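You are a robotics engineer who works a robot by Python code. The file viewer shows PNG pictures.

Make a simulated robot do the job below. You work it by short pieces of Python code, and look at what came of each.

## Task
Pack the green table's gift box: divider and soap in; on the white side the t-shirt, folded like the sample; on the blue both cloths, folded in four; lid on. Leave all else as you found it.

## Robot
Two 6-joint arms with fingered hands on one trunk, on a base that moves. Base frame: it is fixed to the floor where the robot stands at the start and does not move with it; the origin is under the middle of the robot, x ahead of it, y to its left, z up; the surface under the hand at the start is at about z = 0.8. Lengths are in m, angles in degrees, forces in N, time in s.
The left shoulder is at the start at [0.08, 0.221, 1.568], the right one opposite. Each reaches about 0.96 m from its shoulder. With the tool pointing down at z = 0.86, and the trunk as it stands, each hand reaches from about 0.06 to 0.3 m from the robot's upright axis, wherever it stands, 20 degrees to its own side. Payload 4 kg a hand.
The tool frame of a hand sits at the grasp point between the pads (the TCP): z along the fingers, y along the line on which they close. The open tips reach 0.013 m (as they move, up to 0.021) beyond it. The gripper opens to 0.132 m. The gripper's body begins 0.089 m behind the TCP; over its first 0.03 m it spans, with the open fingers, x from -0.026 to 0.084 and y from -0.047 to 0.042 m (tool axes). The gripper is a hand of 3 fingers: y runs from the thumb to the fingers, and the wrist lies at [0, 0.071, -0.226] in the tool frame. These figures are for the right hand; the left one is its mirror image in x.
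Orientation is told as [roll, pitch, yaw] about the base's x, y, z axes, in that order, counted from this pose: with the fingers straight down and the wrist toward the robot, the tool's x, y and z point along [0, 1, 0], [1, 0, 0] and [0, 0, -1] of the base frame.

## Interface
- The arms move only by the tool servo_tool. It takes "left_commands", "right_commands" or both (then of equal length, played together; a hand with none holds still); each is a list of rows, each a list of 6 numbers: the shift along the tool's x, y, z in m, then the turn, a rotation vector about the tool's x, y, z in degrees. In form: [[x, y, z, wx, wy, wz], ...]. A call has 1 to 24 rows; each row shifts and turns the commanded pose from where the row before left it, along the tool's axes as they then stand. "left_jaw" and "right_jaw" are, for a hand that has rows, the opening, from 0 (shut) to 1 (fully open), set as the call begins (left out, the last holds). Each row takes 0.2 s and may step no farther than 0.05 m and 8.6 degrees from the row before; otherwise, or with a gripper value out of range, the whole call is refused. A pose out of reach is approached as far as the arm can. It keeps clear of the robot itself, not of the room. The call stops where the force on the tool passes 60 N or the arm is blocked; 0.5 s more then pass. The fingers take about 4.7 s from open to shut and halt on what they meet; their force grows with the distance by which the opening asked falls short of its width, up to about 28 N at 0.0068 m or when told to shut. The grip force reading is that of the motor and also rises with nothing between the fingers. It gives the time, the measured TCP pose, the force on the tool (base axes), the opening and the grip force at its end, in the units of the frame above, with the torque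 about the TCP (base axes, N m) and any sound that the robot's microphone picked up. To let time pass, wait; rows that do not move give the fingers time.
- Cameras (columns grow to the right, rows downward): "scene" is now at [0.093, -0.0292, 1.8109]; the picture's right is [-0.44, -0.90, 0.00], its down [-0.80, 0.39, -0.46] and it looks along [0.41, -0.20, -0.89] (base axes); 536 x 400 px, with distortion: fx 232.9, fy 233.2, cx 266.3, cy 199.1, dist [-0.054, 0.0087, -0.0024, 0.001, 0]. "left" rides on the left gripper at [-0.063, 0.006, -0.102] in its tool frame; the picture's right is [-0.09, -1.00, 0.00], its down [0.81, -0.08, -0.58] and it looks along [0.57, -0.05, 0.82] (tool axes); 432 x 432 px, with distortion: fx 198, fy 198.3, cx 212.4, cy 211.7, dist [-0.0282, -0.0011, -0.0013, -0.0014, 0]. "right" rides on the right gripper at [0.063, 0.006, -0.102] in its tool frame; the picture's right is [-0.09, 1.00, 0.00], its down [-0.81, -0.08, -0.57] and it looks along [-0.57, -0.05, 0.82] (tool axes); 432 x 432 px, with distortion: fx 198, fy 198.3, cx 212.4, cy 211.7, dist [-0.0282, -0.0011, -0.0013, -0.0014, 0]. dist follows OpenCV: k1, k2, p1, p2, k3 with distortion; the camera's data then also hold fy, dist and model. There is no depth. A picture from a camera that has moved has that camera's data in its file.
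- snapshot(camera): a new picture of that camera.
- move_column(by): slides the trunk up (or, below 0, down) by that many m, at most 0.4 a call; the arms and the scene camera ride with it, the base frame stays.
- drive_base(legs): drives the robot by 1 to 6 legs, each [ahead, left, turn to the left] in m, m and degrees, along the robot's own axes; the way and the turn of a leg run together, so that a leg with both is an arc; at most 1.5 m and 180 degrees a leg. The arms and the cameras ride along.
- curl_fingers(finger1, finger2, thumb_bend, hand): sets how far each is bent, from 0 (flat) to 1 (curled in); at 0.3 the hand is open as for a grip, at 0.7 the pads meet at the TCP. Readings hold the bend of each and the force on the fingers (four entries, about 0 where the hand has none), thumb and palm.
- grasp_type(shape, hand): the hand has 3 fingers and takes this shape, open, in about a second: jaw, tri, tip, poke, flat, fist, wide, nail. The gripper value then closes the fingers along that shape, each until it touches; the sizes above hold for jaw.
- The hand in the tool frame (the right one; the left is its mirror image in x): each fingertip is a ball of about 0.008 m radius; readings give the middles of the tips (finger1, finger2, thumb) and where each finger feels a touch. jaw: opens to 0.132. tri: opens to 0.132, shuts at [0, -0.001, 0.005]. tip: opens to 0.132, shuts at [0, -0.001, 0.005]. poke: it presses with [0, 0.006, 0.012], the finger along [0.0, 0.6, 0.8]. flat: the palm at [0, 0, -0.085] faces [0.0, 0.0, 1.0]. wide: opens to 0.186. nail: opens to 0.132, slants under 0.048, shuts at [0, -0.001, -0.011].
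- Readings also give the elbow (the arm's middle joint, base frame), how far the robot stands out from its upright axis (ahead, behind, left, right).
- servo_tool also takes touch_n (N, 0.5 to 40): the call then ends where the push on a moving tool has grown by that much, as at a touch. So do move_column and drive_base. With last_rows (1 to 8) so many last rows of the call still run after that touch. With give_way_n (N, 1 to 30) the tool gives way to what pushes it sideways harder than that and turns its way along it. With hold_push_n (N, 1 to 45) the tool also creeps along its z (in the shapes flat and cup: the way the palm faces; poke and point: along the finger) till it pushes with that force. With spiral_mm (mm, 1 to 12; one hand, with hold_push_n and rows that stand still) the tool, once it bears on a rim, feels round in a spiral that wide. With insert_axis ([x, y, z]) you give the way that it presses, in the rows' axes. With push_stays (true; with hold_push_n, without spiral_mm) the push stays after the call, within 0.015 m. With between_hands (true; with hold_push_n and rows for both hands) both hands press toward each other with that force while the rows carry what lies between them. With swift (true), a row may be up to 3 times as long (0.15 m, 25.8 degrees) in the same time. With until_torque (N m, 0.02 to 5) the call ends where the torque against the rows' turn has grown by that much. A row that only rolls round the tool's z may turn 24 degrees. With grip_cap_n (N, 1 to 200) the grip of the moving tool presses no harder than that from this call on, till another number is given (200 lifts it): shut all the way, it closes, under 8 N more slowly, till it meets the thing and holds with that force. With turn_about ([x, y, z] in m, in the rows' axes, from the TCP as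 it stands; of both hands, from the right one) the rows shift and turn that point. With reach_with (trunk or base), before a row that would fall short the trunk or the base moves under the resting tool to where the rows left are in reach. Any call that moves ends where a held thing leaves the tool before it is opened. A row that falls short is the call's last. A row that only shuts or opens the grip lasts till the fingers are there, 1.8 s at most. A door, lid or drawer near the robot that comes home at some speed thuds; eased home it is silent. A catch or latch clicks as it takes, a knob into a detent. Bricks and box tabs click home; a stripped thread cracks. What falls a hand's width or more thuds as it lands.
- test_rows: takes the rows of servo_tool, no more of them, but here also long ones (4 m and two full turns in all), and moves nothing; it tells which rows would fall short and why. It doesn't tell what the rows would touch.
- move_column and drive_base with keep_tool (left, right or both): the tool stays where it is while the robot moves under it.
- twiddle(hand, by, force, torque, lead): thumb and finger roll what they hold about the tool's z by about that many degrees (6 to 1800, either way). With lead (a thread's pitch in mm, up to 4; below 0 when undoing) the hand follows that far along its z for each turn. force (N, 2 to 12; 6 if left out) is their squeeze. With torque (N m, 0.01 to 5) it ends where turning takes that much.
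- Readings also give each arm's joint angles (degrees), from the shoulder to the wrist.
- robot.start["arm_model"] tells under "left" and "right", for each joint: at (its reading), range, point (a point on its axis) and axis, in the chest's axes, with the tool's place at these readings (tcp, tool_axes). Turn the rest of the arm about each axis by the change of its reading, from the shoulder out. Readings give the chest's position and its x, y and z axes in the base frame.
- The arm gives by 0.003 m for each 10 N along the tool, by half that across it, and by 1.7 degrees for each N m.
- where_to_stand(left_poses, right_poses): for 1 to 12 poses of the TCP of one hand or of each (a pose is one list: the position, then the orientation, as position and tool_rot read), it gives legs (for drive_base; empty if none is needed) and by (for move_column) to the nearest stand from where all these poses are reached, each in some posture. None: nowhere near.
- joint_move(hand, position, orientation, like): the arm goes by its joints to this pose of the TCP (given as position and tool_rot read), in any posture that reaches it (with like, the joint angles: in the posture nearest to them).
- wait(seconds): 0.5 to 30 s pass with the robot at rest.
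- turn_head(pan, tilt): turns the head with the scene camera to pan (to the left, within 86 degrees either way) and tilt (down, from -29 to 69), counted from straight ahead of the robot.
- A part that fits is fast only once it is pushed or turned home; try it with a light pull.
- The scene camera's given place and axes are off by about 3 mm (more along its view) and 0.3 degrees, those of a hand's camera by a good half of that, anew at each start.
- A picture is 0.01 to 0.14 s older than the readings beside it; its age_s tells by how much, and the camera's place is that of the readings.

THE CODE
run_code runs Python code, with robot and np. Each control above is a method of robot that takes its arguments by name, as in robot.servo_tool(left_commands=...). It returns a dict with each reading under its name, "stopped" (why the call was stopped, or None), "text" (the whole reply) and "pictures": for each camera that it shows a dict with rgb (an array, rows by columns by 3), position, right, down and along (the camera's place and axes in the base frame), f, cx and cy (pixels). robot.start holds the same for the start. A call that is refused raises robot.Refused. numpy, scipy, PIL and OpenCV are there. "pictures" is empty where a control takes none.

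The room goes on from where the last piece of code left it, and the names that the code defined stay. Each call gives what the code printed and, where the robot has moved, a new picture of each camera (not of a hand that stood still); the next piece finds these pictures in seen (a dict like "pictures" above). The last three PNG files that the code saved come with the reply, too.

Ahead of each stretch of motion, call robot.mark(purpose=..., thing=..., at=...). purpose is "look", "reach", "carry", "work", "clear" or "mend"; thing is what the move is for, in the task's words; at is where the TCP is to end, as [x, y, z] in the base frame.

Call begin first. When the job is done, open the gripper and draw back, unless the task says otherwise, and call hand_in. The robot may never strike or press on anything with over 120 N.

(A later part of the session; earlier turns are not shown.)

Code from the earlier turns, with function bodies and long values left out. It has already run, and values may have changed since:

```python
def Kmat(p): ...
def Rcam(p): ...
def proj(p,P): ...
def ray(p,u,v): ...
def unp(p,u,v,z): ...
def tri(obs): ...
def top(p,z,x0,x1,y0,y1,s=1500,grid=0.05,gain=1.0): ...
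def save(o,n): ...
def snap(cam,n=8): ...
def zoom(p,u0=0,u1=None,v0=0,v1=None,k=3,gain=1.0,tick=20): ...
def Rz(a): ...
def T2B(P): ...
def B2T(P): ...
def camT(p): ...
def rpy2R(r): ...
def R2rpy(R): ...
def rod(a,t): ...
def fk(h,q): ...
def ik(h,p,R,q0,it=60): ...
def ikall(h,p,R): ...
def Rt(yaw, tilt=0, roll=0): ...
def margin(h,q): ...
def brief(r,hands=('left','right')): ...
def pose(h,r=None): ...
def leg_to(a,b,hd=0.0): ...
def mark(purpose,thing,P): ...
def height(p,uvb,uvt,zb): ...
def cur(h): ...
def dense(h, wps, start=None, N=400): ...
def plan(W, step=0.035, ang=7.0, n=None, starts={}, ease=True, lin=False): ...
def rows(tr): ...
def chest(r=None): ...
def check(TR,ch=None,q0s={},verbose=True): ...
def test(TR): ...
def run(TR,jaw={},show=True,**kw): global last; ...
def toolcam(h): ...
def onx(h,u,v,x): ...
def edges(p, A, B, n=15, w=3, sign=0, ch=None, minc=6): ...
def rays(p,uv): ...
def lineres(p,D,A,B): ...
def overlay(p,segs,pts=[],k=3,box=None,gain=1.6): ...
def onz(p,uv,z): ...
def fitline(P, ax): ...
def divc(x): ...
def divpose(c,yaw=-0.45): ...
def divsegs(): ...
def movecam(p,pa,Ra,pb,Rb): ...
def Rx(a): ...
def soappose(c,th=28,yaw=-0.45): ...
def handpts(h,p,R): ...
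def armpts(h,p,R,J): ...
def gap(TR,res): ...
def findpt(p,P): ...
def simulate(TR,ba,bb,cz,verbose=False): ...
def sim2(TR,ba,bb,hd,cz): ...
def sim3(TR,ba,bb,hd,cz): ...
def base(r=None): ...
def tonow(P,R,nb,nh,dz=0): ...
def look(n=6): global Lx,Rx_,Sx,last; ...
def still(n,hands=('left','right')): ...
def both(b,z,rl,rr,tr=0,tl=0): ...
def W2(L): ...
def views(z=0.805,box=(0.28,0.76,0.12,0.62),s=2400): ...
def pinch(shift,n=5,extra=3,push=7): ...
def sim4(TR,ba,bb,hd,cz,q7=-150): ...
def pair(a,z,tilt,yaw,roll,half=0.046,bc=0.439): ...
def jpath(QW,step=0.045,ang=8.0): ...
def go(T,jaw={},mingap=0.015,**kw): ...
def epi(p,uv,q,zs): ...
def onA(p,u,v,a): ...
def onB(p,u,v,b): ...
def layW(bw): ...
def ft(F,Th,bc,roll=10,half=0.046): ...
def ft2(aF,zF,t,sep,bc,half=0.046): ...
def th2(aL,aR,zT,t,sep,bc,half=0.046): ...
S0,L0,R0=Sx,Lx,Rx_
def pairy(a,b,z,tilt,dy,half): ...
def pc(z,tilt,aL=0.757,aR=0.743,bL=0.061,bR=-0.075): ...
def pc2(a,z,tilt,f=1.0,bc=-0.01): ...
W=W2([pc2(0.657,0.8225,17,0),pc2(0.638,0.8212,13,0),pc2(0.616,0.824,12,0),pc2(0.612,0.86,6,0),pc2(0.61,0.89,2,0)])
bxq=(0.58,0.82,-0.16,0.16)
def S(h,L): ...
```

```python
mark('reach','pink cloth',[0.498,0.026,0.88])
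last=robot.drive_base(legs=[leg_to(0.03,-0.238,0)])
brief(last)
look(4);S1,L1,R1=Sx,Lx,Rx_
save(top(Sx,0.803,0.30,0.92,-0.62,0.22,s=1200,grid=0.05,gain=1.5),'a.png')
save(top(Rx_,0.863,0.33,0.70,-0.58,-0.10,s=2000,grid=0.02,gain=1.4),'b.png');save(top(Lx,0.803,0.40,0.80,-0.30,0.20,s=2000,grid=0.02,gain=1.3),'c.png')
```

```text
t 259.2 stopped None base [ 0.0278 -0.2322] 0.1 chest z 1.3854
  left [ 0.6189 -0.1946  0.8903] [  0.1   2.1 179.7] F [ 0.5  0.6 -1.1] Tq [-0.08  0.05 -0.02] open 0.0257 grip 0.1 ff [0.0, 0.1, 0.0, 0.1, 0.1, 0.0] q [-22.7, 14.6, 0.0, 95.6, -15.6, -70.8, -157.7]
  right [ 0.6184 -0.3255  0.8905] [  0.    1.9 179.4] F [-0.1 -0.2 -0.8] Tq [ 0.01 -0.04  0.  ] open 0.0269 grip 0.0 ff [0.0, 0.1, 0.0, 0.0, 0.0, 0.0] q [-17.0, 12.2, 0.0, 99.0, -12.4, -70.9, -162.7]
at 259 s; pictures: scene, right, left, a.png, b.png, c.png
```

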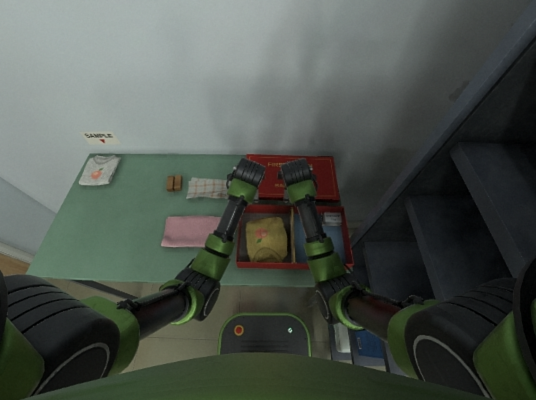

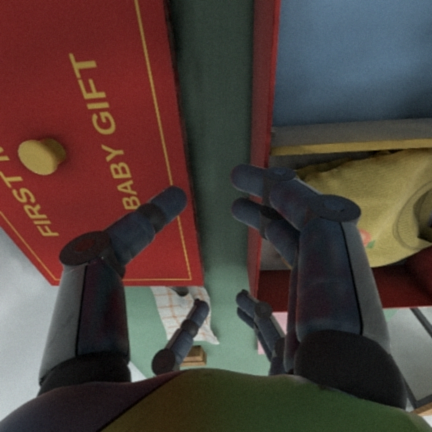

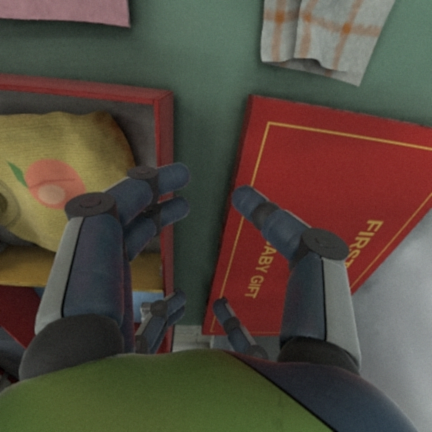

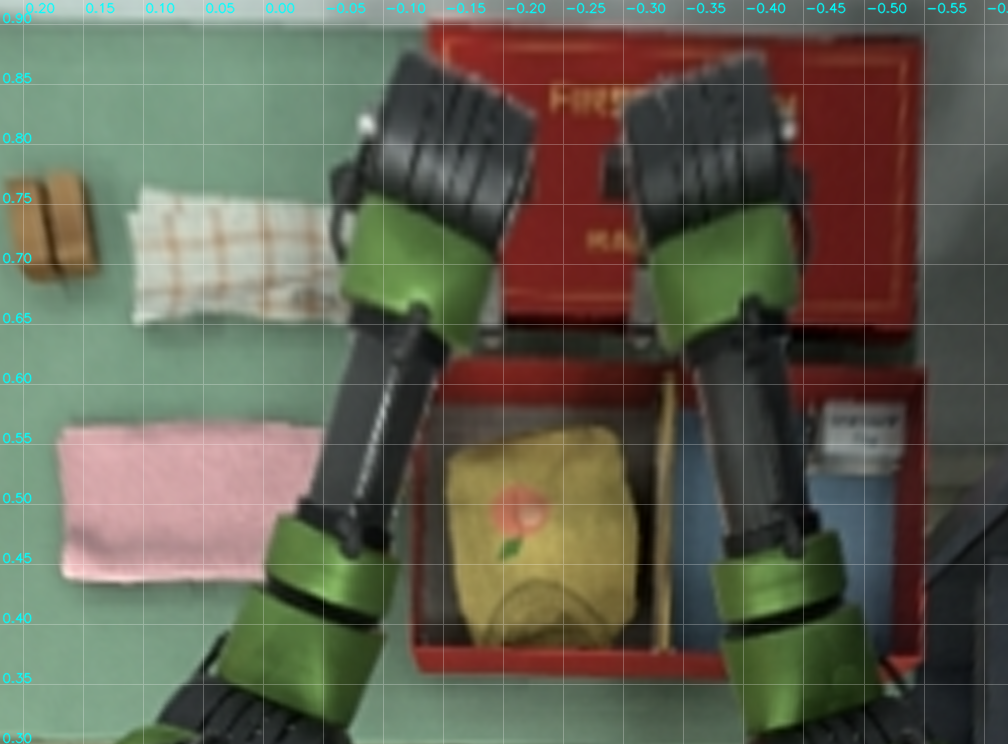

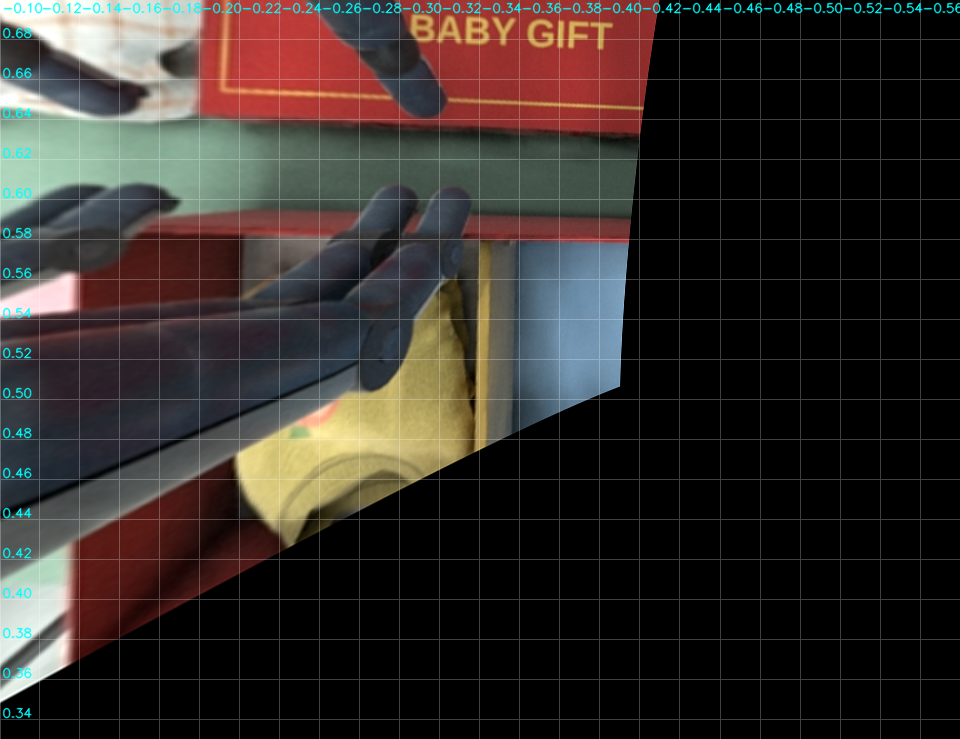

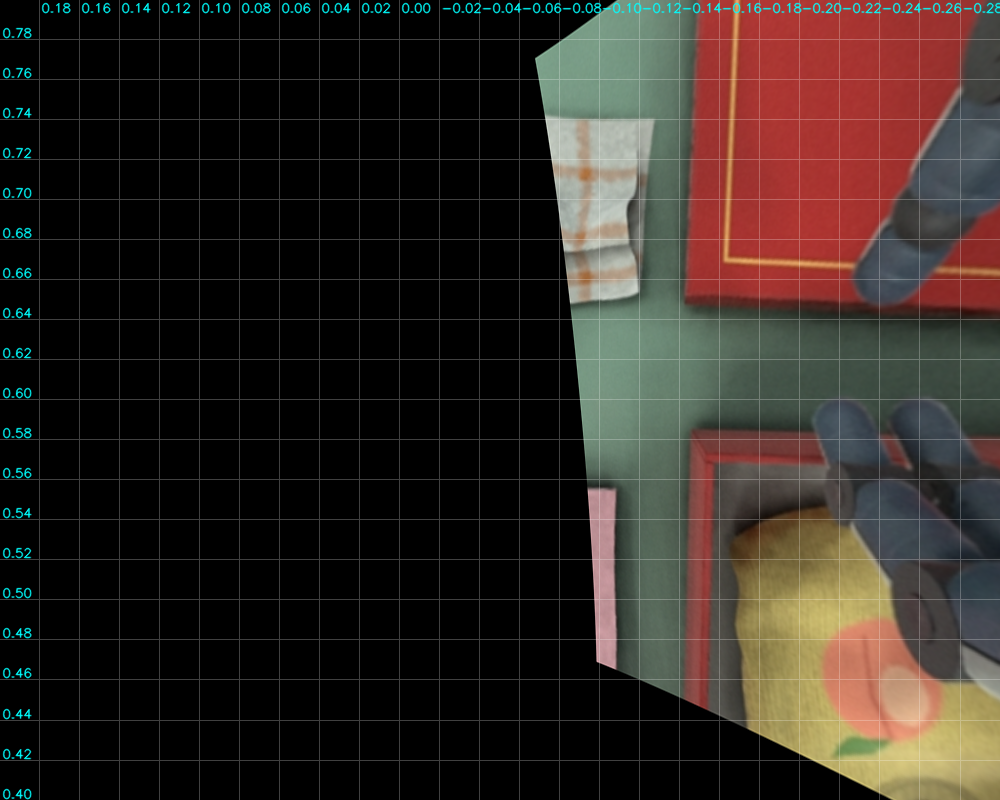

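```python
save(zoom(S0,336,536,60,330,4,2.5),'a.png');save(zoom(S1,316,536,0,370,3,2.5),'b.png')
```

```text
at 259 s; pictures: a.png, b.png
```

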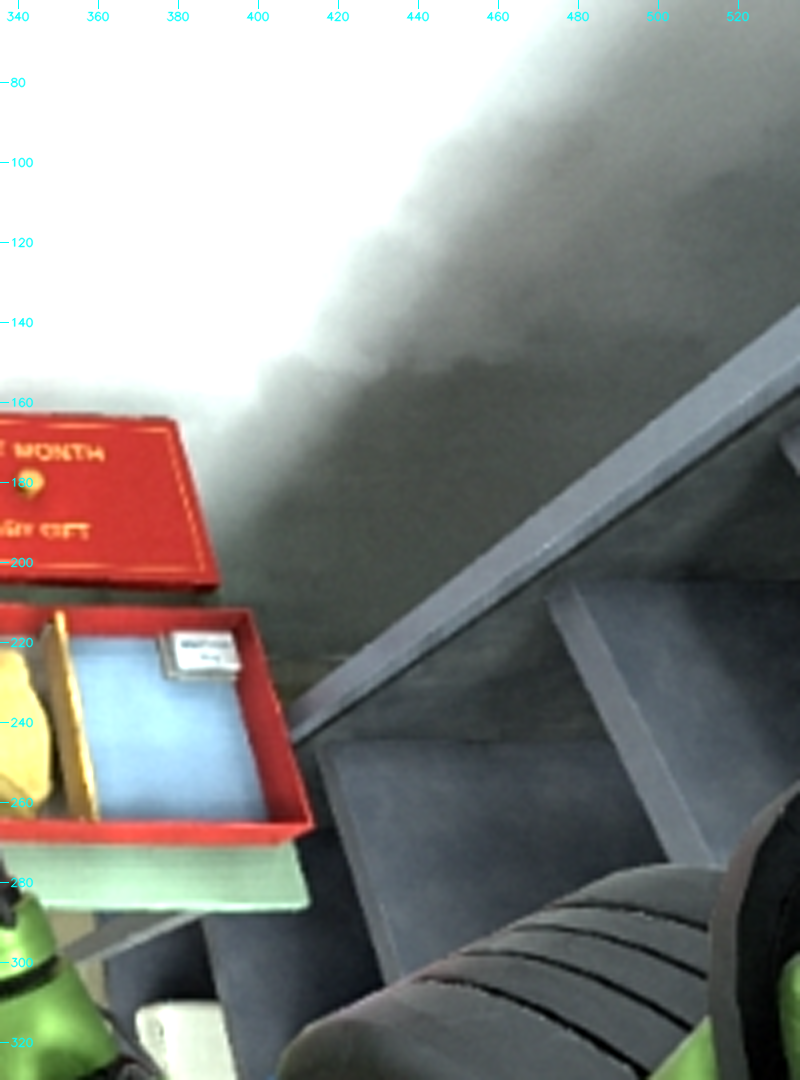

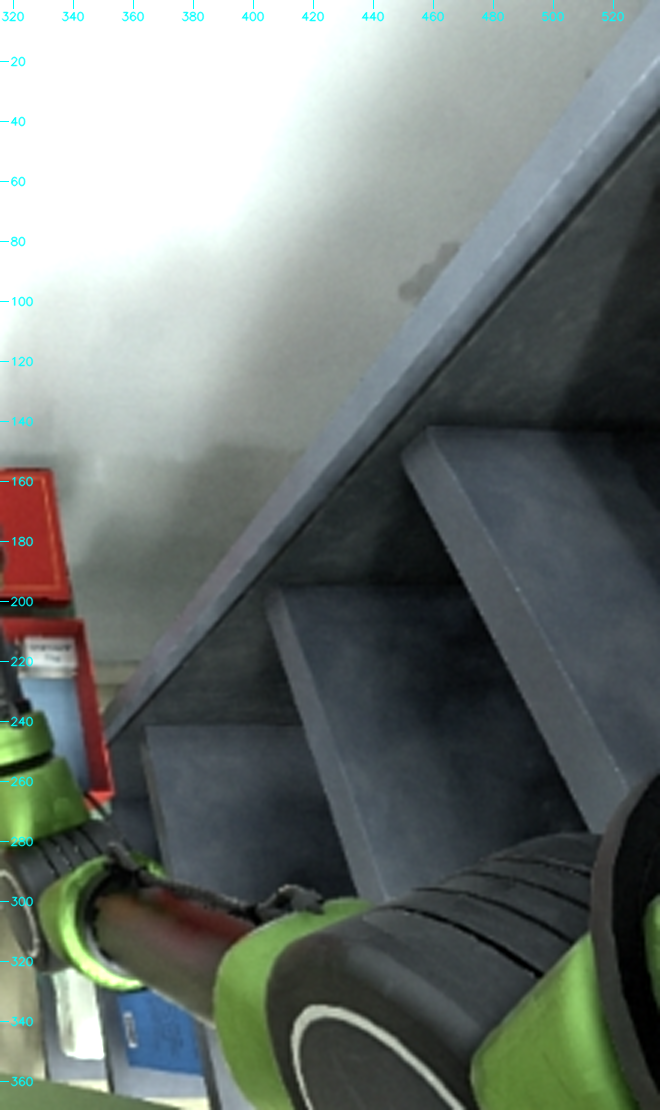

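```python
print(tri([(S0,419,245),(S1,365,242)]),tri([(S0,479,204.5),(S1,410,195)]))
def linefrom(p,pts):
    n=np.cross(ray(p,*pts[0]),ray(p,*pts[1]));n/=np.linalg.norm(n);return n,n@p['position']
n1,d1=linefrom(S0,[(420,236),(530,152)]);n2,d2=linefrom(S1,[(372,221),(510,50)])
for z in (0.8,1.1): print(np.linalg.solve(np.array([n1,n2,[0,0,1]]),[d1,d2,z]).round(3))
park=(np.array([0.265,-0.485,0.84]),Rt(150,0,0))
W={'right':[(np.array([0.50,-0.38,0.92]),Rt(172,0,0)),(np.array([0.33,-0.46,0.915]),Rt(158,0,0)),park],
   'left':[(np.array([0.58,-0.13,0.91]),Rt(-155,0,0)),(np.array([0.52,-0.02,0.895]),Rt(-112,0,0)),(np.array([0.496,0.023,0.875]),Rt(-90,0,0))]}
T=plan(W,step=0.035,ang=7);res=check(T);print(gap(T,res));test(T)
LL=S('left',[((0.45,-0.42,0.99),-180,0,0),((0.385,-0.425,0.91),-180,-8,0),((0.42,-0.425,0.87),-180,-18,0),((0.475,-0.425,0.83),-180,-30,0),((0.51,-0.425,0.826),-180,-10,0)])
LL['right']=[park]*5
sim4(LL,0.0278,-0.2322,0.1,1.3854)
```

```text
(array([ 0.4538, -0.6067,  0.8102]), [np.float64(0.0019), np.float64(0.0019)]) (array([ 0.4623, -0.6176,  1.1215]), [np.float64(0.0006), np.float64(0.0006)])
[ 0.471 -0.585  0.8  ]
[ 0.478 -0.588  1.1  ]
right n 15 min margin 2 max dq 7 max err 0.0000 qend [  -3.  -46.  137.  -25.  -58. -140.] wrist [ 0.204 -0.45   1.066] elbow [-0.138 -0.469  1.099]
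left n 15 min margin 6 max dq 5 max err 0.0000 qend [  -5.    3.  108.  -43. -109. -100.] wrist [ 0.496 -0.048  1.101] elbow [ 0.164 -0.019  1.013]
[0.011 0.021 0.042 0.066 0.092 0.118 0.146 0.176 0.206 0.236 0.262 0.284 0.298 0.31  0.316 0.316]
every row is in reach
left fingertips at the last pose, as now bent (base frame): [[0.442, -0.198, 0.87], [0.464, -0.208, 0.87], [0.471, -0.162, 0.871]]
right fingertips at the last pose, as now bent (base frame): [[0.019, -0.54, 0.835], [0.039, -0.527, 0.835], [0.055, -0.569, 0.836]]
0.0278 -0.2322 0.1 1.3854
[[ -56   24   99  -32  -97 -136    0   -1  -46  137  -23  -58 -142    0]
 [ -60   18   95  -27  -95 -127    0   -1  -46  137  -23  -58 -142    0]
 [ -52   23   81  -17  -91 -130    0   -1  -46  137  -23  -58 -142    0]
 [ -45   36   53   -7  -82 -135    0   -1  -46  137  -23  -58 -142    0]
 [ -48   29   64  -23  -74 -130    0   -1  -46  137  -23  -58 -142    0]]
[0.086 0.025 0.064 0.125 0.116]
at 259 s; pictures: scene
```

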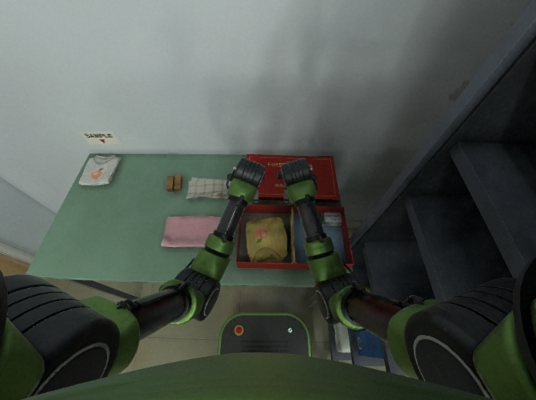

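```python
park=(np.array([0.255,-0.485,0.812]),Rt(150,0,0))
W={'right':[(np.array([0.50,-0.38,0.903]),Rt(172,0,0)),(np.array([0.34,-0.455,0.897]),Rt(158,0,0)),(np.array([0.27,-0.48,0.855]),Rt(152,0,0)),park],
   'left':[(np.array([0.59,-0.14,0.905]),Rt(-160,0,0)),(np.array([0.54,-0.055,0.90]),Rt(-125,0,0)),(np.array([0.508,0.0,0.885]),Rt(-100,0,0)),(np.array([0.496,0.023,0.872]),Rt(-90,0,-1.5))]}
T=plan(W,step=0.035,ang=7);res=check(T)
mark('reach','pink cloth',[0.496,0.023,0.818])
go(T,jaw={'left':0.39},mingap=0.008)
look(4)
bxq=(0.38,0.62,-0.14,0.20)
save(top(Sx,0.803,*bxq,s=2600,grid=0.02,gain=1.5),'a.png');save(top(Lx,0.805,*bxq,s=2600,grid=0.02,gain=1.3),'b.png')
save(top(Sx,0.863,0.33,0.62,-0.58,-0.10,s=2000,grid=0.02,gain=1.6),'c.png')
```

```text
right n 16 min margin 5 max dq 6 max err 0.0000 qend [  -4.  -47.  133.  -26.  -53. -137.] wrist [ 0.194 -0.45   1.038] elbow [-0.143 -0.471  1.104]
left n 16 min margin 6 max dq 4 max err 0.0000 qend [  -4.    3.  108.  -41. -109. -100.] wrist [ 0.496 -0.042  1.099] elbow [ 0.164 -0.018  1.013]
t 263.6 stopped None base [ 0.0279 -0.2321] 0.1 chest z 1.3855
  right [ 0.255  -0.484   0.8122] [  0.   0. 150.] F [ 0.2 -0.5  0.3] Tq [0.07 0.04 0.01] open 0.0269 grip 0.0 ff [0.1, 0.1, 0.0, 0.1, 0.0, 0.1] q [-4.1, -47.8, 0.0, 132.8, -26.7, -53.3, -135.9]
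  left [0.496  0.0235 0.8721] [  0.   -1.3 -90.1] F [0.3 0.3 0. ] Tq [-0.06  0.03 -0.01] open 0.0503 grip 0.1 ff [0.1, 0.0, 0.0, 0.1, 0.1, 0.1] q [-4.3, 2.6, 0.0, 108.3, -41.1, -108.7, -100.3]
   + left joints allow a turn about the tool's z of [70.0, -10.0]
   + right joints allow a turn about the tool's z of [80.0, -10.0]
at 264 s; pictures: scene, right, left, a.png, b.png, c.png
```

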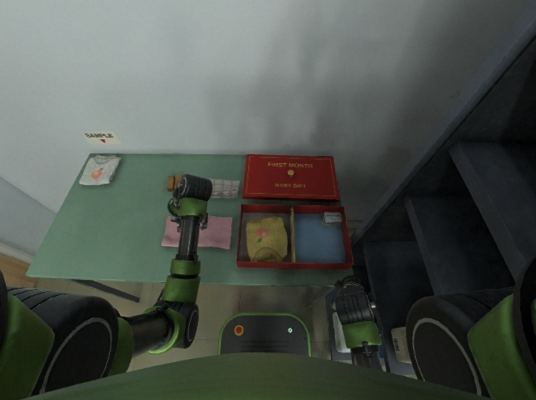

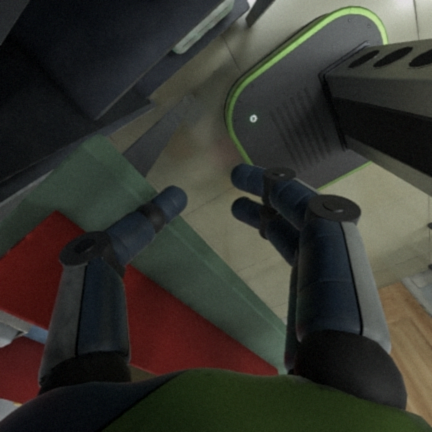

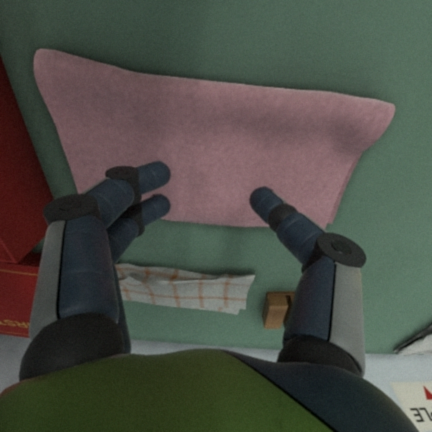

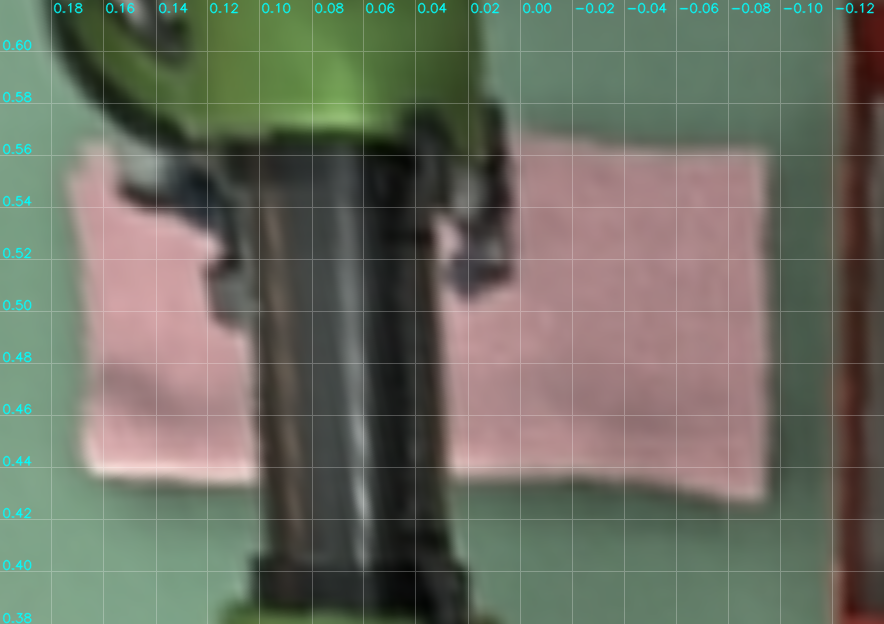

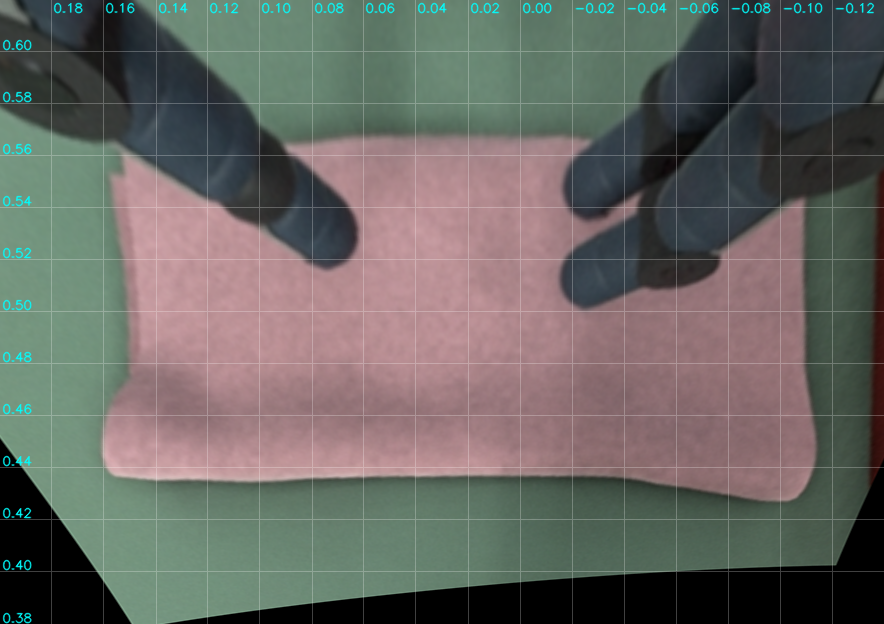

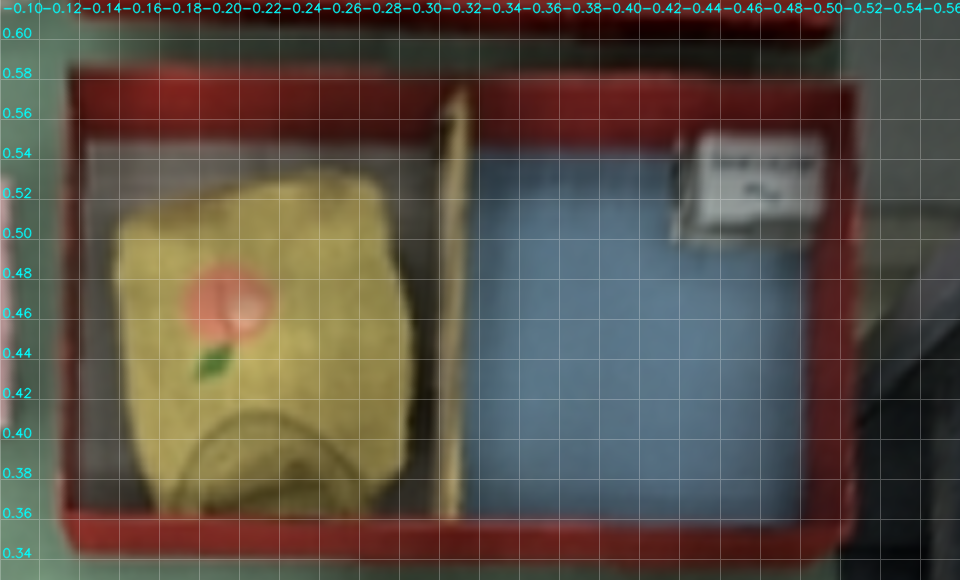

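```python
go(plan({'left':[(np.array([0.499,0.019,0.8205]),Rt(-90,0,-1.5))]},step=0.015))
run(still(3,('left',)),hold_push_n=7)
pinch({'left':[0,0,0]},n=5,extra=3,push=7)
look(3)
save(zoom(Sx,140,260,190,280,7),'a.png')
save(zoom(Lx,0,432,20,400,2,1.4),'b.png')
```

```text
t 265.1 stopped None base [ 0.0279 -0.2321] 0.1 chest z 1.3856
  left [0.4993 0.0187 0.8211] [ -0.1  -1.8 -90.1] F [-0.7  0.8  2.6] Tq [-0.02 -0.01  0.01] open 0.0503 grip 0.0 ff [0.0, 0.0, 0.0, 0.0, 0.1, 0.0] q [-4.7, 1.9, 0.0, 100.6, -39.2, -102.6, -94.3]
   + left joints allow a turn about the tool's z of [70.0, -20.0]
t 265.9 stopped None base [ 0.0279 -0.2321] 0.1 chest z 1.3856
  left [0.4992 0.0187 0.8203] [  0.   -1.7 -90.1] F [0.  0.4 4.6] Tq [0.02 0.02 0.02] open 0.0515 grip 0.0 ff [0.0, 0.0, 0.0, 0.0, 0.0, 0.1] q [-4.7, 1.8, 0.0, 100.5, -39.2, -102.5, -94.1]
   + left_mean force [0.13, 0.74, 3.7]
   + right_mean force [-0.07, -0.38, 0.05]
   + left joints allow a turn about the tool's z of [70.0, -20.0]
t 269.9 stopped None base [ 0.0279 -0.2321] 0.1 chest z 1.3856
  left [0.4993 0.0183 0.8187] [  0.1  -1.9 -90.1] F [0.3 1.2 7.1] Tq [-0.07  0.03 -0.01] open 0.0105 grip 28.4 ff [0.0, 0.1, 0.0, 0.0, 0.1, 0.0] q [-4.7, 1.8, 0.0, 100.3, -39.0, -102.2, -94.0]
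   + left_mean force [0.55, 0.66, 5.77]
   + right_mean force [0.03, -0.34, 0.01]
   + left joints allow a turn about the tool's z of [70.0, -20.0]
at 270 s; pictures: scene, left, a.png, b.png
```

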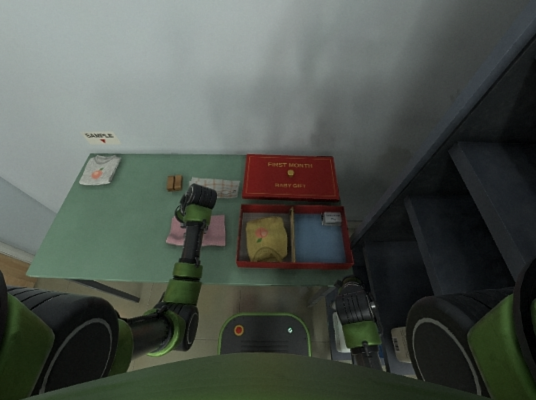

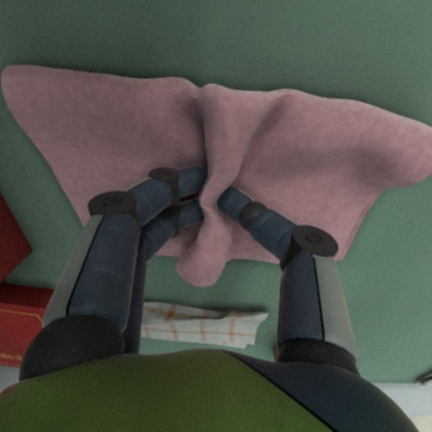

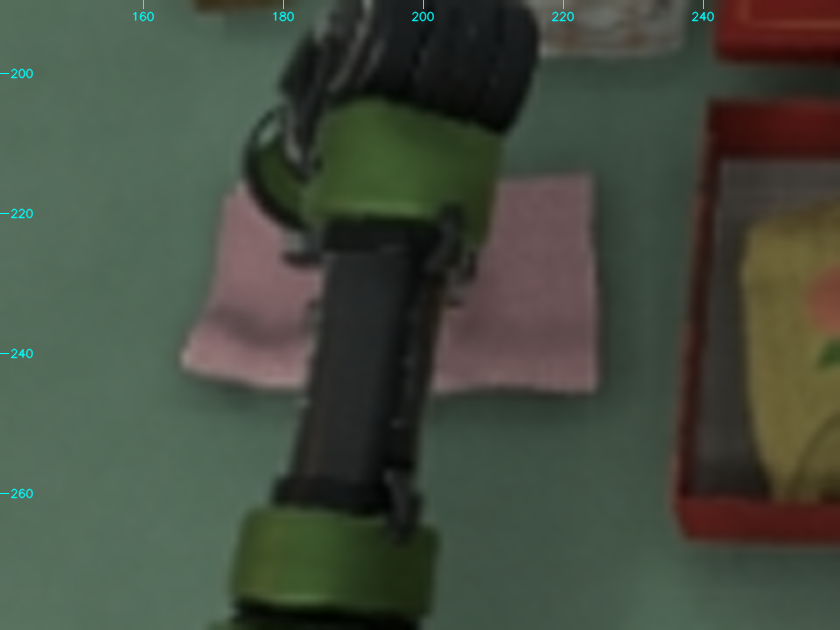

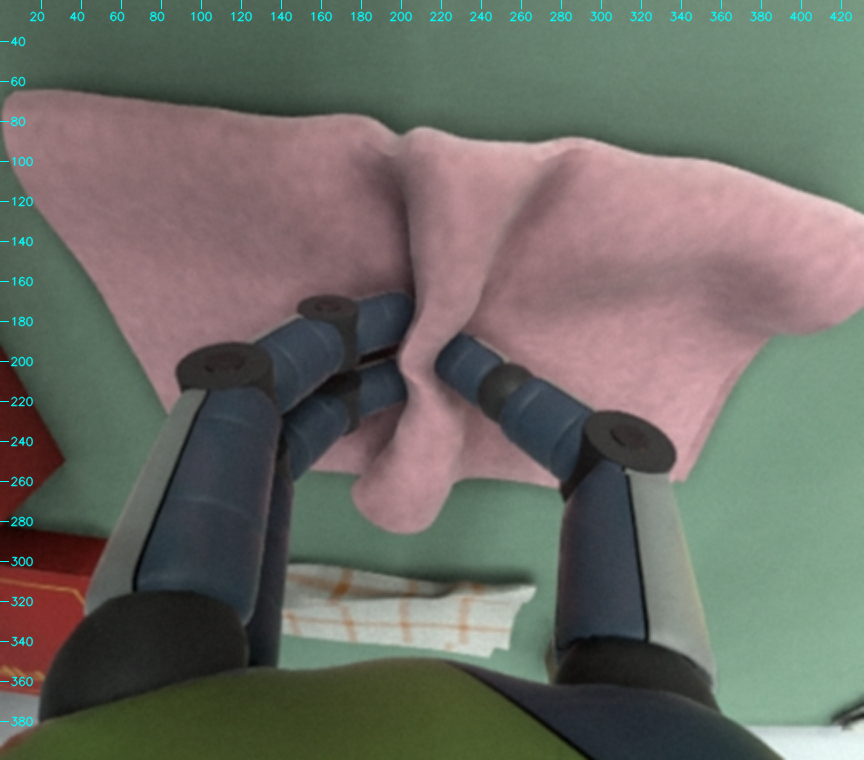

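```python
mark('carry','pink cloth',[0.47,-0.425,0.83])
W=S('left',[((0.499,0.017,0.868),-92,1,0),((0.50,0.002,0.925),-106,4,0),((0.495,-0.05,0.98),-132,4,0)])
T=plan(W,step=0.02,ang=5);check(T);go(T)
look(3)
save(zoom(Sx,160,280,170,270,7),'a.png')
save(zoom(Lx,0,432,20,400,2,1.4),'b.png')
save(zoom(Rx_,200,432,200,432,4,2),'c.png')
```

```text
left n 12 min margin 8 max dq 5 max err 0.0000 qend [ -15.    2.  127.  -37. -102. -133.] wrist [ 0.432 -0.103  1.202] elbow [ 0.155 -0.026  1.013]
t 272.8 stopped None base [ 0.0279 -0.2321] 0.1 chest z 1.3855
  left [ 0.4954 -0.0507  0.9769] [   2.8    2.7 -131.5] F [ 0.6  0.7 -0.5] Tq [-0.1   0.08  0.07] open 0.0097 grip 28.3 ff [0.0, 0.1, 0.1, 0.0, 0.0, 0.0] q [-15.7, 1.6, 0.0, 127.7, -37.4, -102.1, -132.1]
   + left joints allow a turn about the tool's z of [40.0, -20.0]
at 273 s; pictures: scene, left, a.png, b.png, c.png
```

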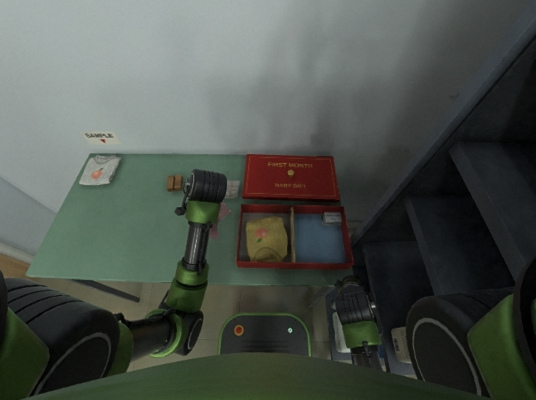

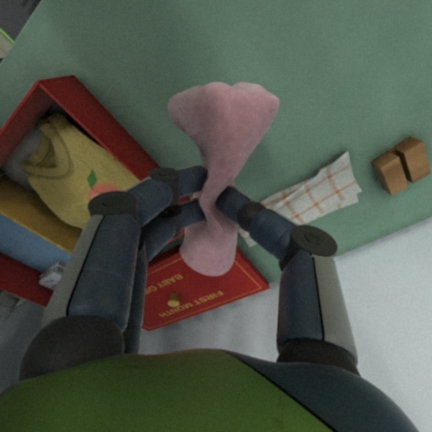

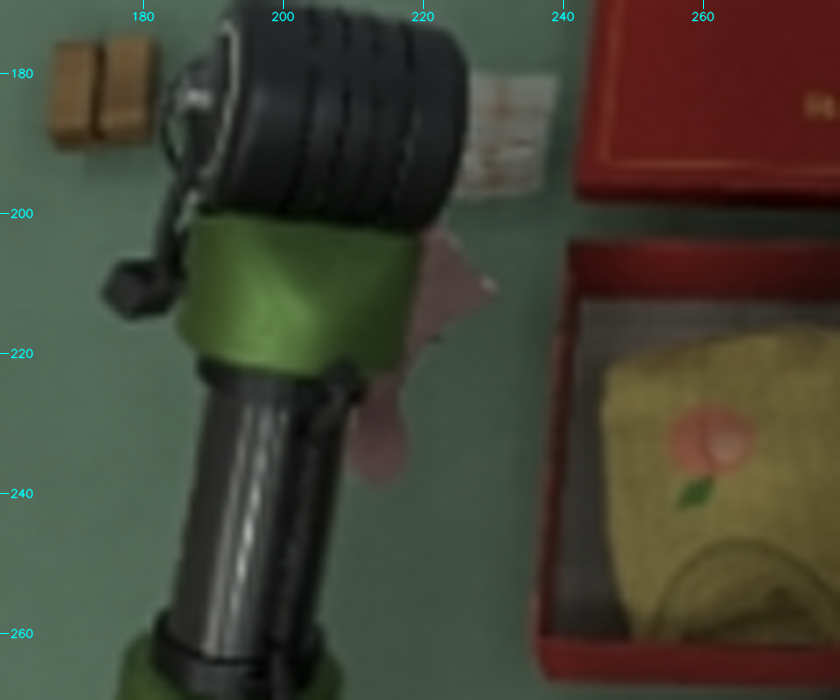

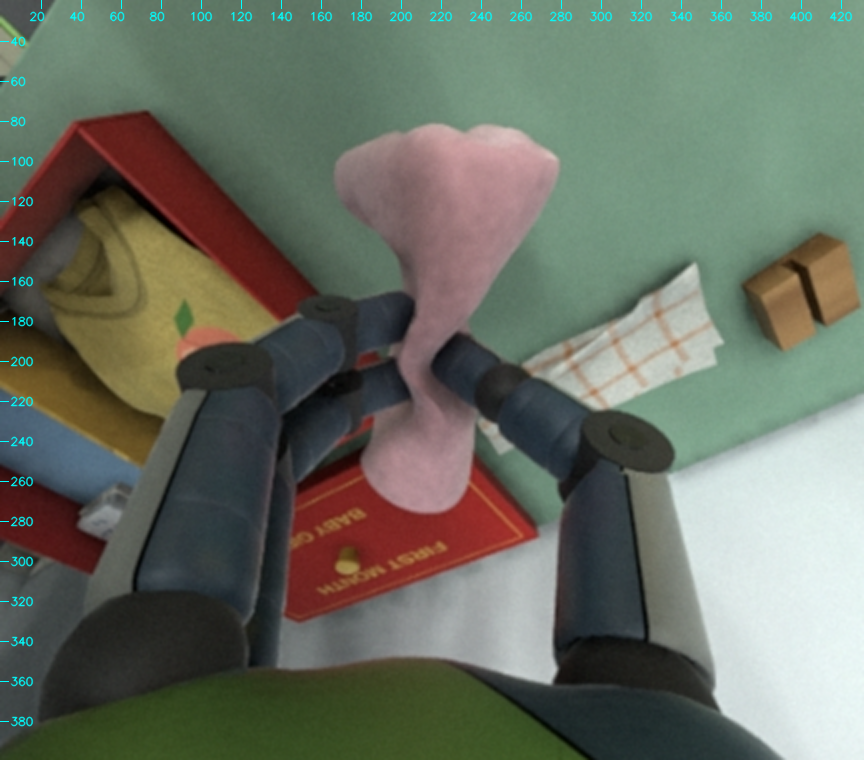

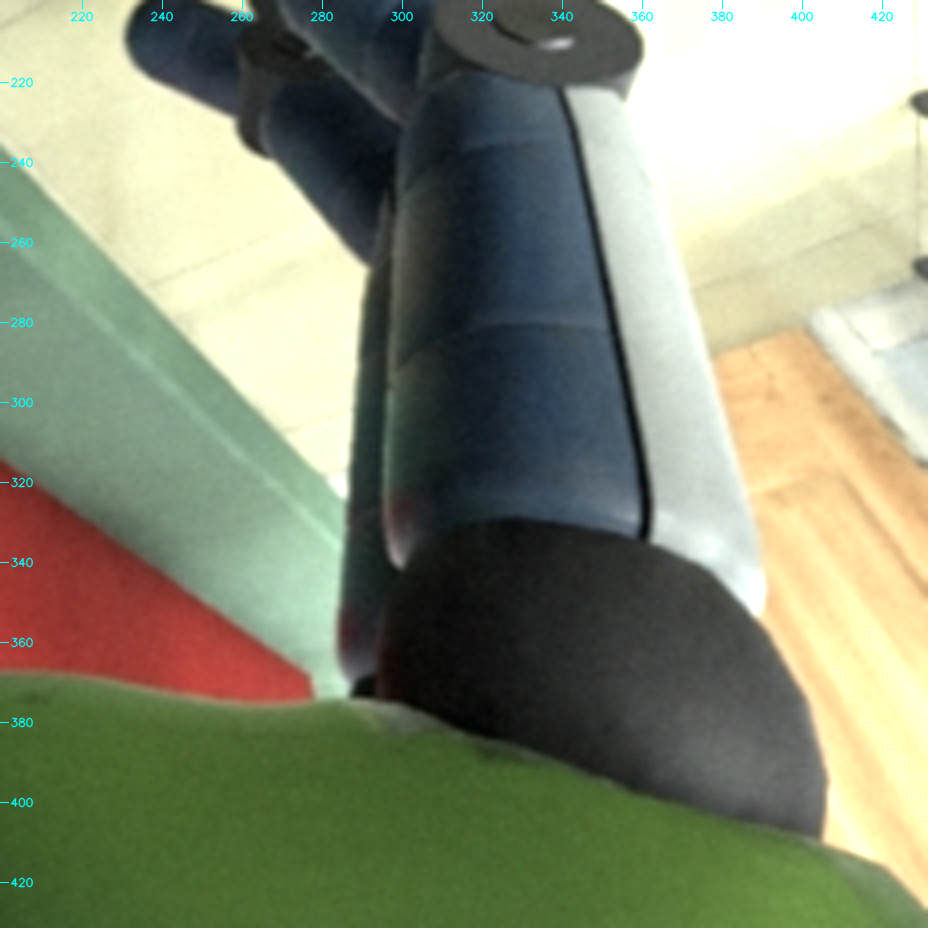

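```python
Sb=dict(Sx);Sb['position']=Sx['position']+np.array([0,-0.012,0])
p,R=cur('left')
for uv in [(170,105),(180,93),(175,120)]:
    X,e=tri([(Lx,*uv),(Sb,214,238)]);print(X.round(3),e,(R.T@(X-p)).round(3))
for uv in [(182,255),(185,245),(215,276)]:
  for s in [(230.5,210.5),(223,202)]:
    X,e=tri([(Lx,*uv),(Sb,*s)]);print(uv,s,X.round(3),e,(R.T@(X-p)).round(3))
for d in (0.12,0.16,0.2):
    print(d,[(R.T@(unp(Lx,*uv,Lx['position'][2]-d)-p)).round(3) for uv in [(168,105),(215,83),(278,100)]])
```

```text
[ 0.447 -0.06   0.861] [np.float64(0.0014), np.float64(0.0014)] [-0.036  0.044  0.112]
[ 0.45  -0.052  0.843] [np.float64(0.0042), np.float64(0.0042)] [-0.04   0.037  0.131]
[ 0.455 -0.062  0.859] [np.float64(0.0082), np.float64(0.0082)] [-0.029  0.041  0.115]
(182, 255) (230.5, 210.5) [ 0.526 -0.119  0.95 ] [np.float64(0.0155), np.float64(0.0155)] [0.067 0.032 0.029]
(182, 255) (223, 202) [ 0.526 -0.101  0.974] [np.float64(0.0011), np.float64(0.0011)] [0.056 0.018 0.005]
(185, 245) (230.5, 210.5) [ 0.531 -0.118  0.937] [np.float64(0.0131), np.float64(0.0131)] [0.069 0.029 0.042]
(185, 245) (223, 202) [ 0.529 -0.1    0.965] [np.float64(0.0034), np.float64(0.0034)] [0.057 0.015 0.014]
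(215, 276) (230.5, 210.5) [ 0.533 -0.108  0.965] [np.float64(0.0325), np.float64(0.0325)] [0.066 0.019 0.014]
(215, 276) (223, 202) [ 0.54  -0.094  0.978] [np.float64(0.014), np.float64(0.014)] [0.062 0.003 0.001]
0.12 [array([-0.047,  0.028,  0.018]), array([-0.059,  0.004,  0.018]), array([-0.055, -0.031,  0.02 ])]
0.16 [array([-0.041,  0.036,  0.058]), array([-0.058,  0.003,  0.058]), array([-0.052, -0.043,  0.061])]
0.2 [array([-0.036,  0.043,  0.098]), array([-0.057,  0.003,  0.099]), array([-0.049, -0.056,  0.102])]
at 273 s; pictures: none, as the robot has not moved
```

```python
W=S('left',[((0.485,-0.17,0.992),-160,0,0),((0.465,-0.31,0.985),-178,-6,0),((0.44,-0.405,0.968),-180,-15,0),((0.425,-0.422,0.93),-180,-25,0)])
T=plan(W,step=0.028,ang=6);res=check(T)
TT=dict(T);TT['right']=[cur('right')]*len(T['left']);print(gap(TT,check(TT,verbose=False)))
sim4(S('left',[((0.425,-0.422,0.93),-180,-25,0),((0.44,-0.422,0.90),-180,-30,0),((0.465,-0.422,0.865),-180,-32,0),((0.49,-0.422,0.834),-180,-32,0)]),0.0279,-0.2321,0.1,1.3855)
go(T)
look(3)
save(zoom(Sx,260,380,180,280,7,1.5),'a.png')
save(zoom(Lx,0,432,0,400,2,1.4),'b.png')
```

```text
left n 17 min margin 12 max dq 6 max err 0.0000 qend [ -49.   28.   84.  -11. -102. -134.] wrist [ 0.456 -0.422  1.164] elbow [ 0.24  -0.17   1.072]
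[0.297 0.292 0.283 0.273 0.262 0.252 0.24  0.227 0.214 0.201 0.187 0.174 0.16  0.145 0.129 0.119 0.107 0.1  ]
0.0279 -0.2321 0.1 1.3855
[[ -49   28   83  -11 -102 -134    0]
 [ -47   31   73   -7  -97 -135    0]
 [ -44   35   60   -5  -90 -136    0]
 [ -43   40   47   -5  -81 -137    0]]
t 277.9 stopped None base [ 0.0279 -0.2321] 0.1 chest z 1.3855
  left [ 0.4234 -0.422   0.9297] [  0.1 -24.9 179.6] F [-0.1  0.9 -0.1] Tq [-0.1  -0.03  0.08] open 0.0097 grip 27.7 ff [0.0, 0.0, 0.0, 0.0, 0.1, 0.0] q [-49.8, 26.9, 0.0, 85.7, -11.6, -102.2, -134.1]
   + left joints allow a turn about the tool's z of [40.0, -30.0]
at 278 s; pictures: scene, left, a.png, b.png
```

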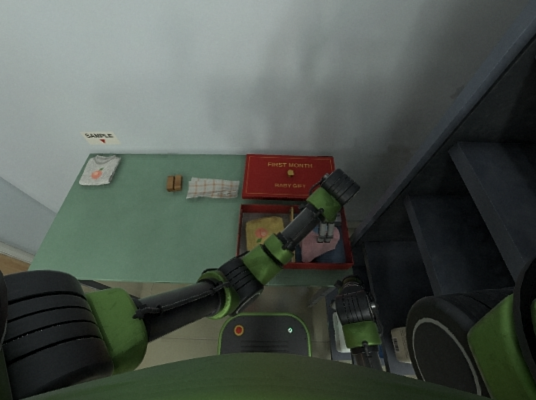

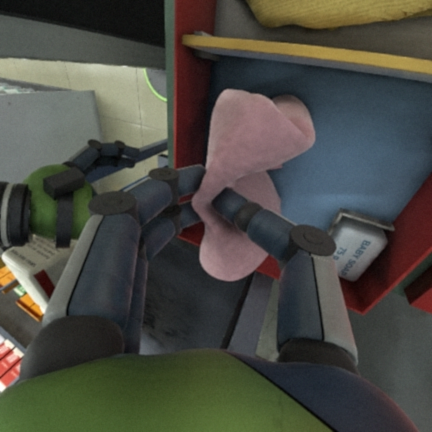

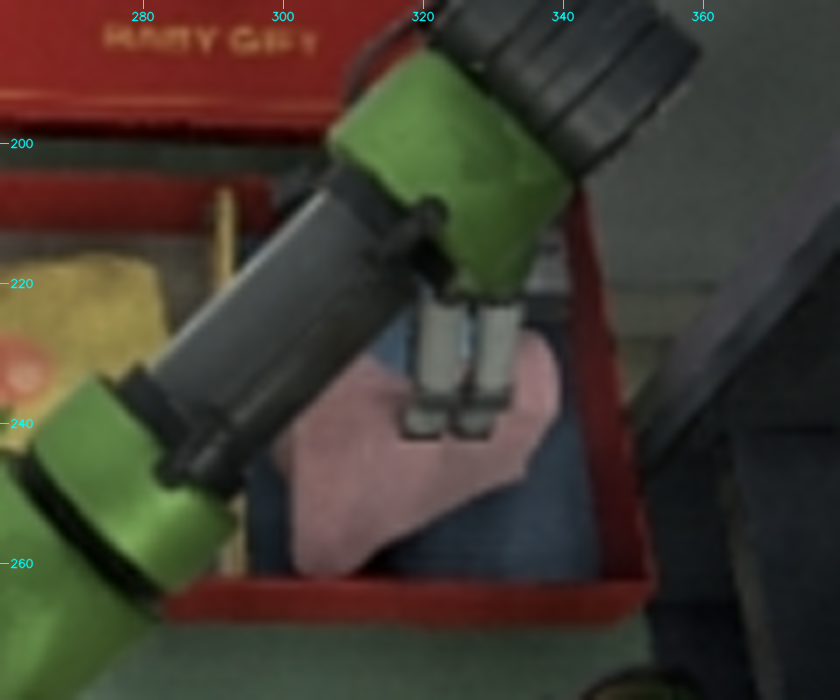

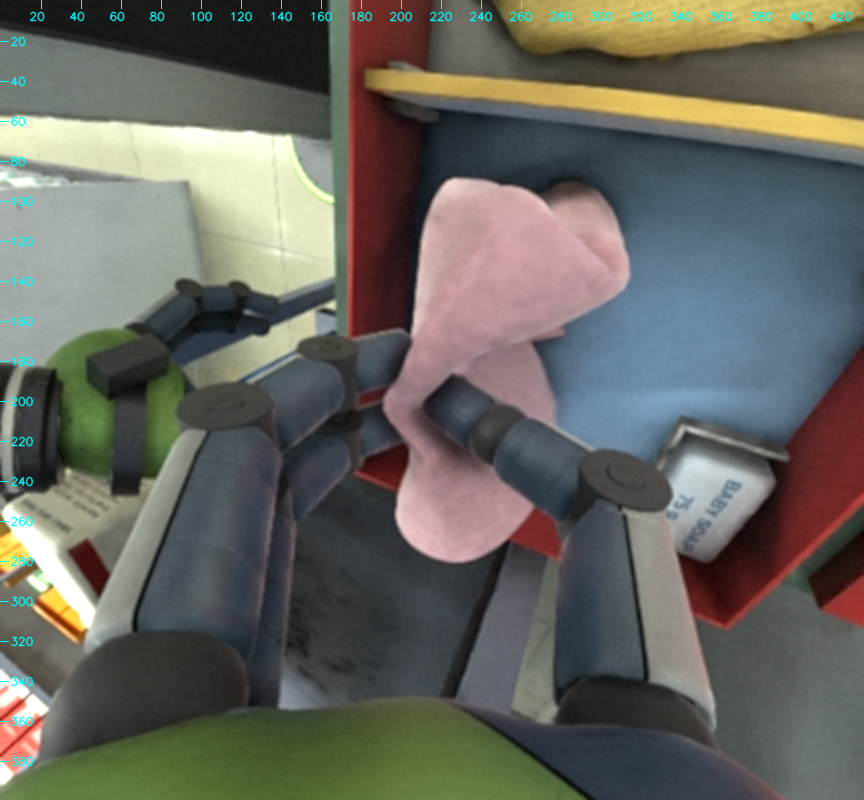

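```python
Sb=dict(Sx);Sb['position']=Sx['position']+np.array([0.002,-0.010,0])
for a_,b_ in [((225,92),(304,260)),((290,93),(299,243)),((310,135),(306,230)),((235,279),(338,230))]:
    X,e=tri([(Lx,*a_),(Sb,*b_)]);print(a_,X.round(3),e)
for z in (0.81,0.83,0.86,0.89): print(z,[unp(Lx,*uv,z).round(3)[:2] for uv in [(225,90),(290,91),(313,135),(281,167),(277,205)]])
save(top(Lx,0.8025,0.33,0.62,-0.58,-0.30,s=3000,grid=0.02,gain=1.4),'a.png')
```

```text
(225, 92) [ 0.382 -0.375  0.822] [np.float64(0.0031), np.float64(0.0031)]
(290, 93) [ 0.442 -0.364  0.83 ] [np.float64(0.0011), np.float64(0.0011)]
(310, 135) [ 0.465 -0.382  0.894] [np.float64(0.0004), np.float64(0.0004)]
(235, 279) [ 0.448 -0.481  0.931] [np.float64(0.0), np.float64(0.0)]
0.81 [array([ 0.377, -0.371]), array([ 0.439, -0.365]), array([ 0.47 , -0.397]), array([ 0.45 , -0.434]), array([ 0.458, -0.479])]
0.83 [array([ 0.385, -0.37 ]), array([ 0.441, -0.364]), array([ 0.469, -0.393]), array([ 0.451, -0.427]), array([ 0.459, -0.468])]
0.86 [array([ 0.397, -0.368]), array([ 0.445, -0.363]), array([ 0.468, -0.388]), array([ 0.453, -0.416]), array([ 0.459, -0.451])]
0.89 [array([ 0.409, -0.366]), array([ 0.448, -0.362]), array([ 0.467, -0.383]), array([ 0.454, -0.406]), array([ 0.46 , -0.434])]
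at 278 s; pictures: a.png
```

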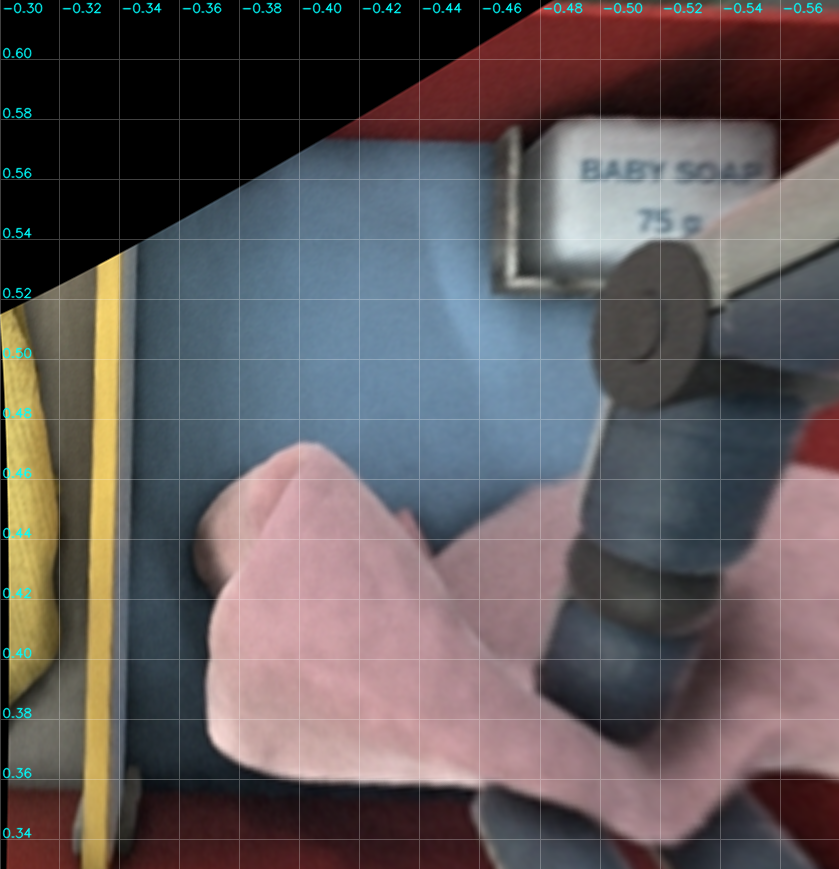

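```python
bq=-0.424
W=S('left',[((0.392,bq,0.926),-180,-25,0),((0.387,bq,0.910),-180,-26,0),((0.418,bq,0.893),-180,-28,0),((0.455,bq,0.868),-180,-31,0),((0.48,bq,0.843),-180,-32,0),((0.489,bq,0.832),-180,-32,0)])
T=plan(W,step=0.011,ang=4);res=check(T)
TT=dict(T);TT['right']=[cur('right')]*len(T['left']);g=gap(TT,check(TT,verbose=False));print(g.min());assert g.min()>0.03
go(T)
look(3)
save(zoom(Sx,260,380,180,280,7,1.5),'a.png')
save(zoom(Lx,0,432,0,400,2,1.4),'b.png')
```

```text
left n 18 min margin 12 max dq 4 max err 0.0000 qend [ -43.   39.   48.   -5.  -81. -137.] wrist [ 0.549 -0.424  1.061] elbow [ 0.299 -0.194  1.119]
0.062
t 283.9 stopped None base [ 0.0279 -0.2321] 0.1 chest z 1.3855
  left [ 0.489  -0.4233  0.8326] [  -0.3  -31.9 -179.5] F [-0.5  1.2  1.5] Tq [-0.13  0.07  0.11] open 0.0101 grip 27.9 ff [0.1, 0.0, 0.0, 0.1, 0.0, 0.0] q [-43.1, 37.9, 0.0, 49.9, -5.8, -82.1, -136.2]
   + left joints allow a turn about the tool's z of [30.0, -30.0]
at 284 s; pictures: scene, left, a.png, b.png
```

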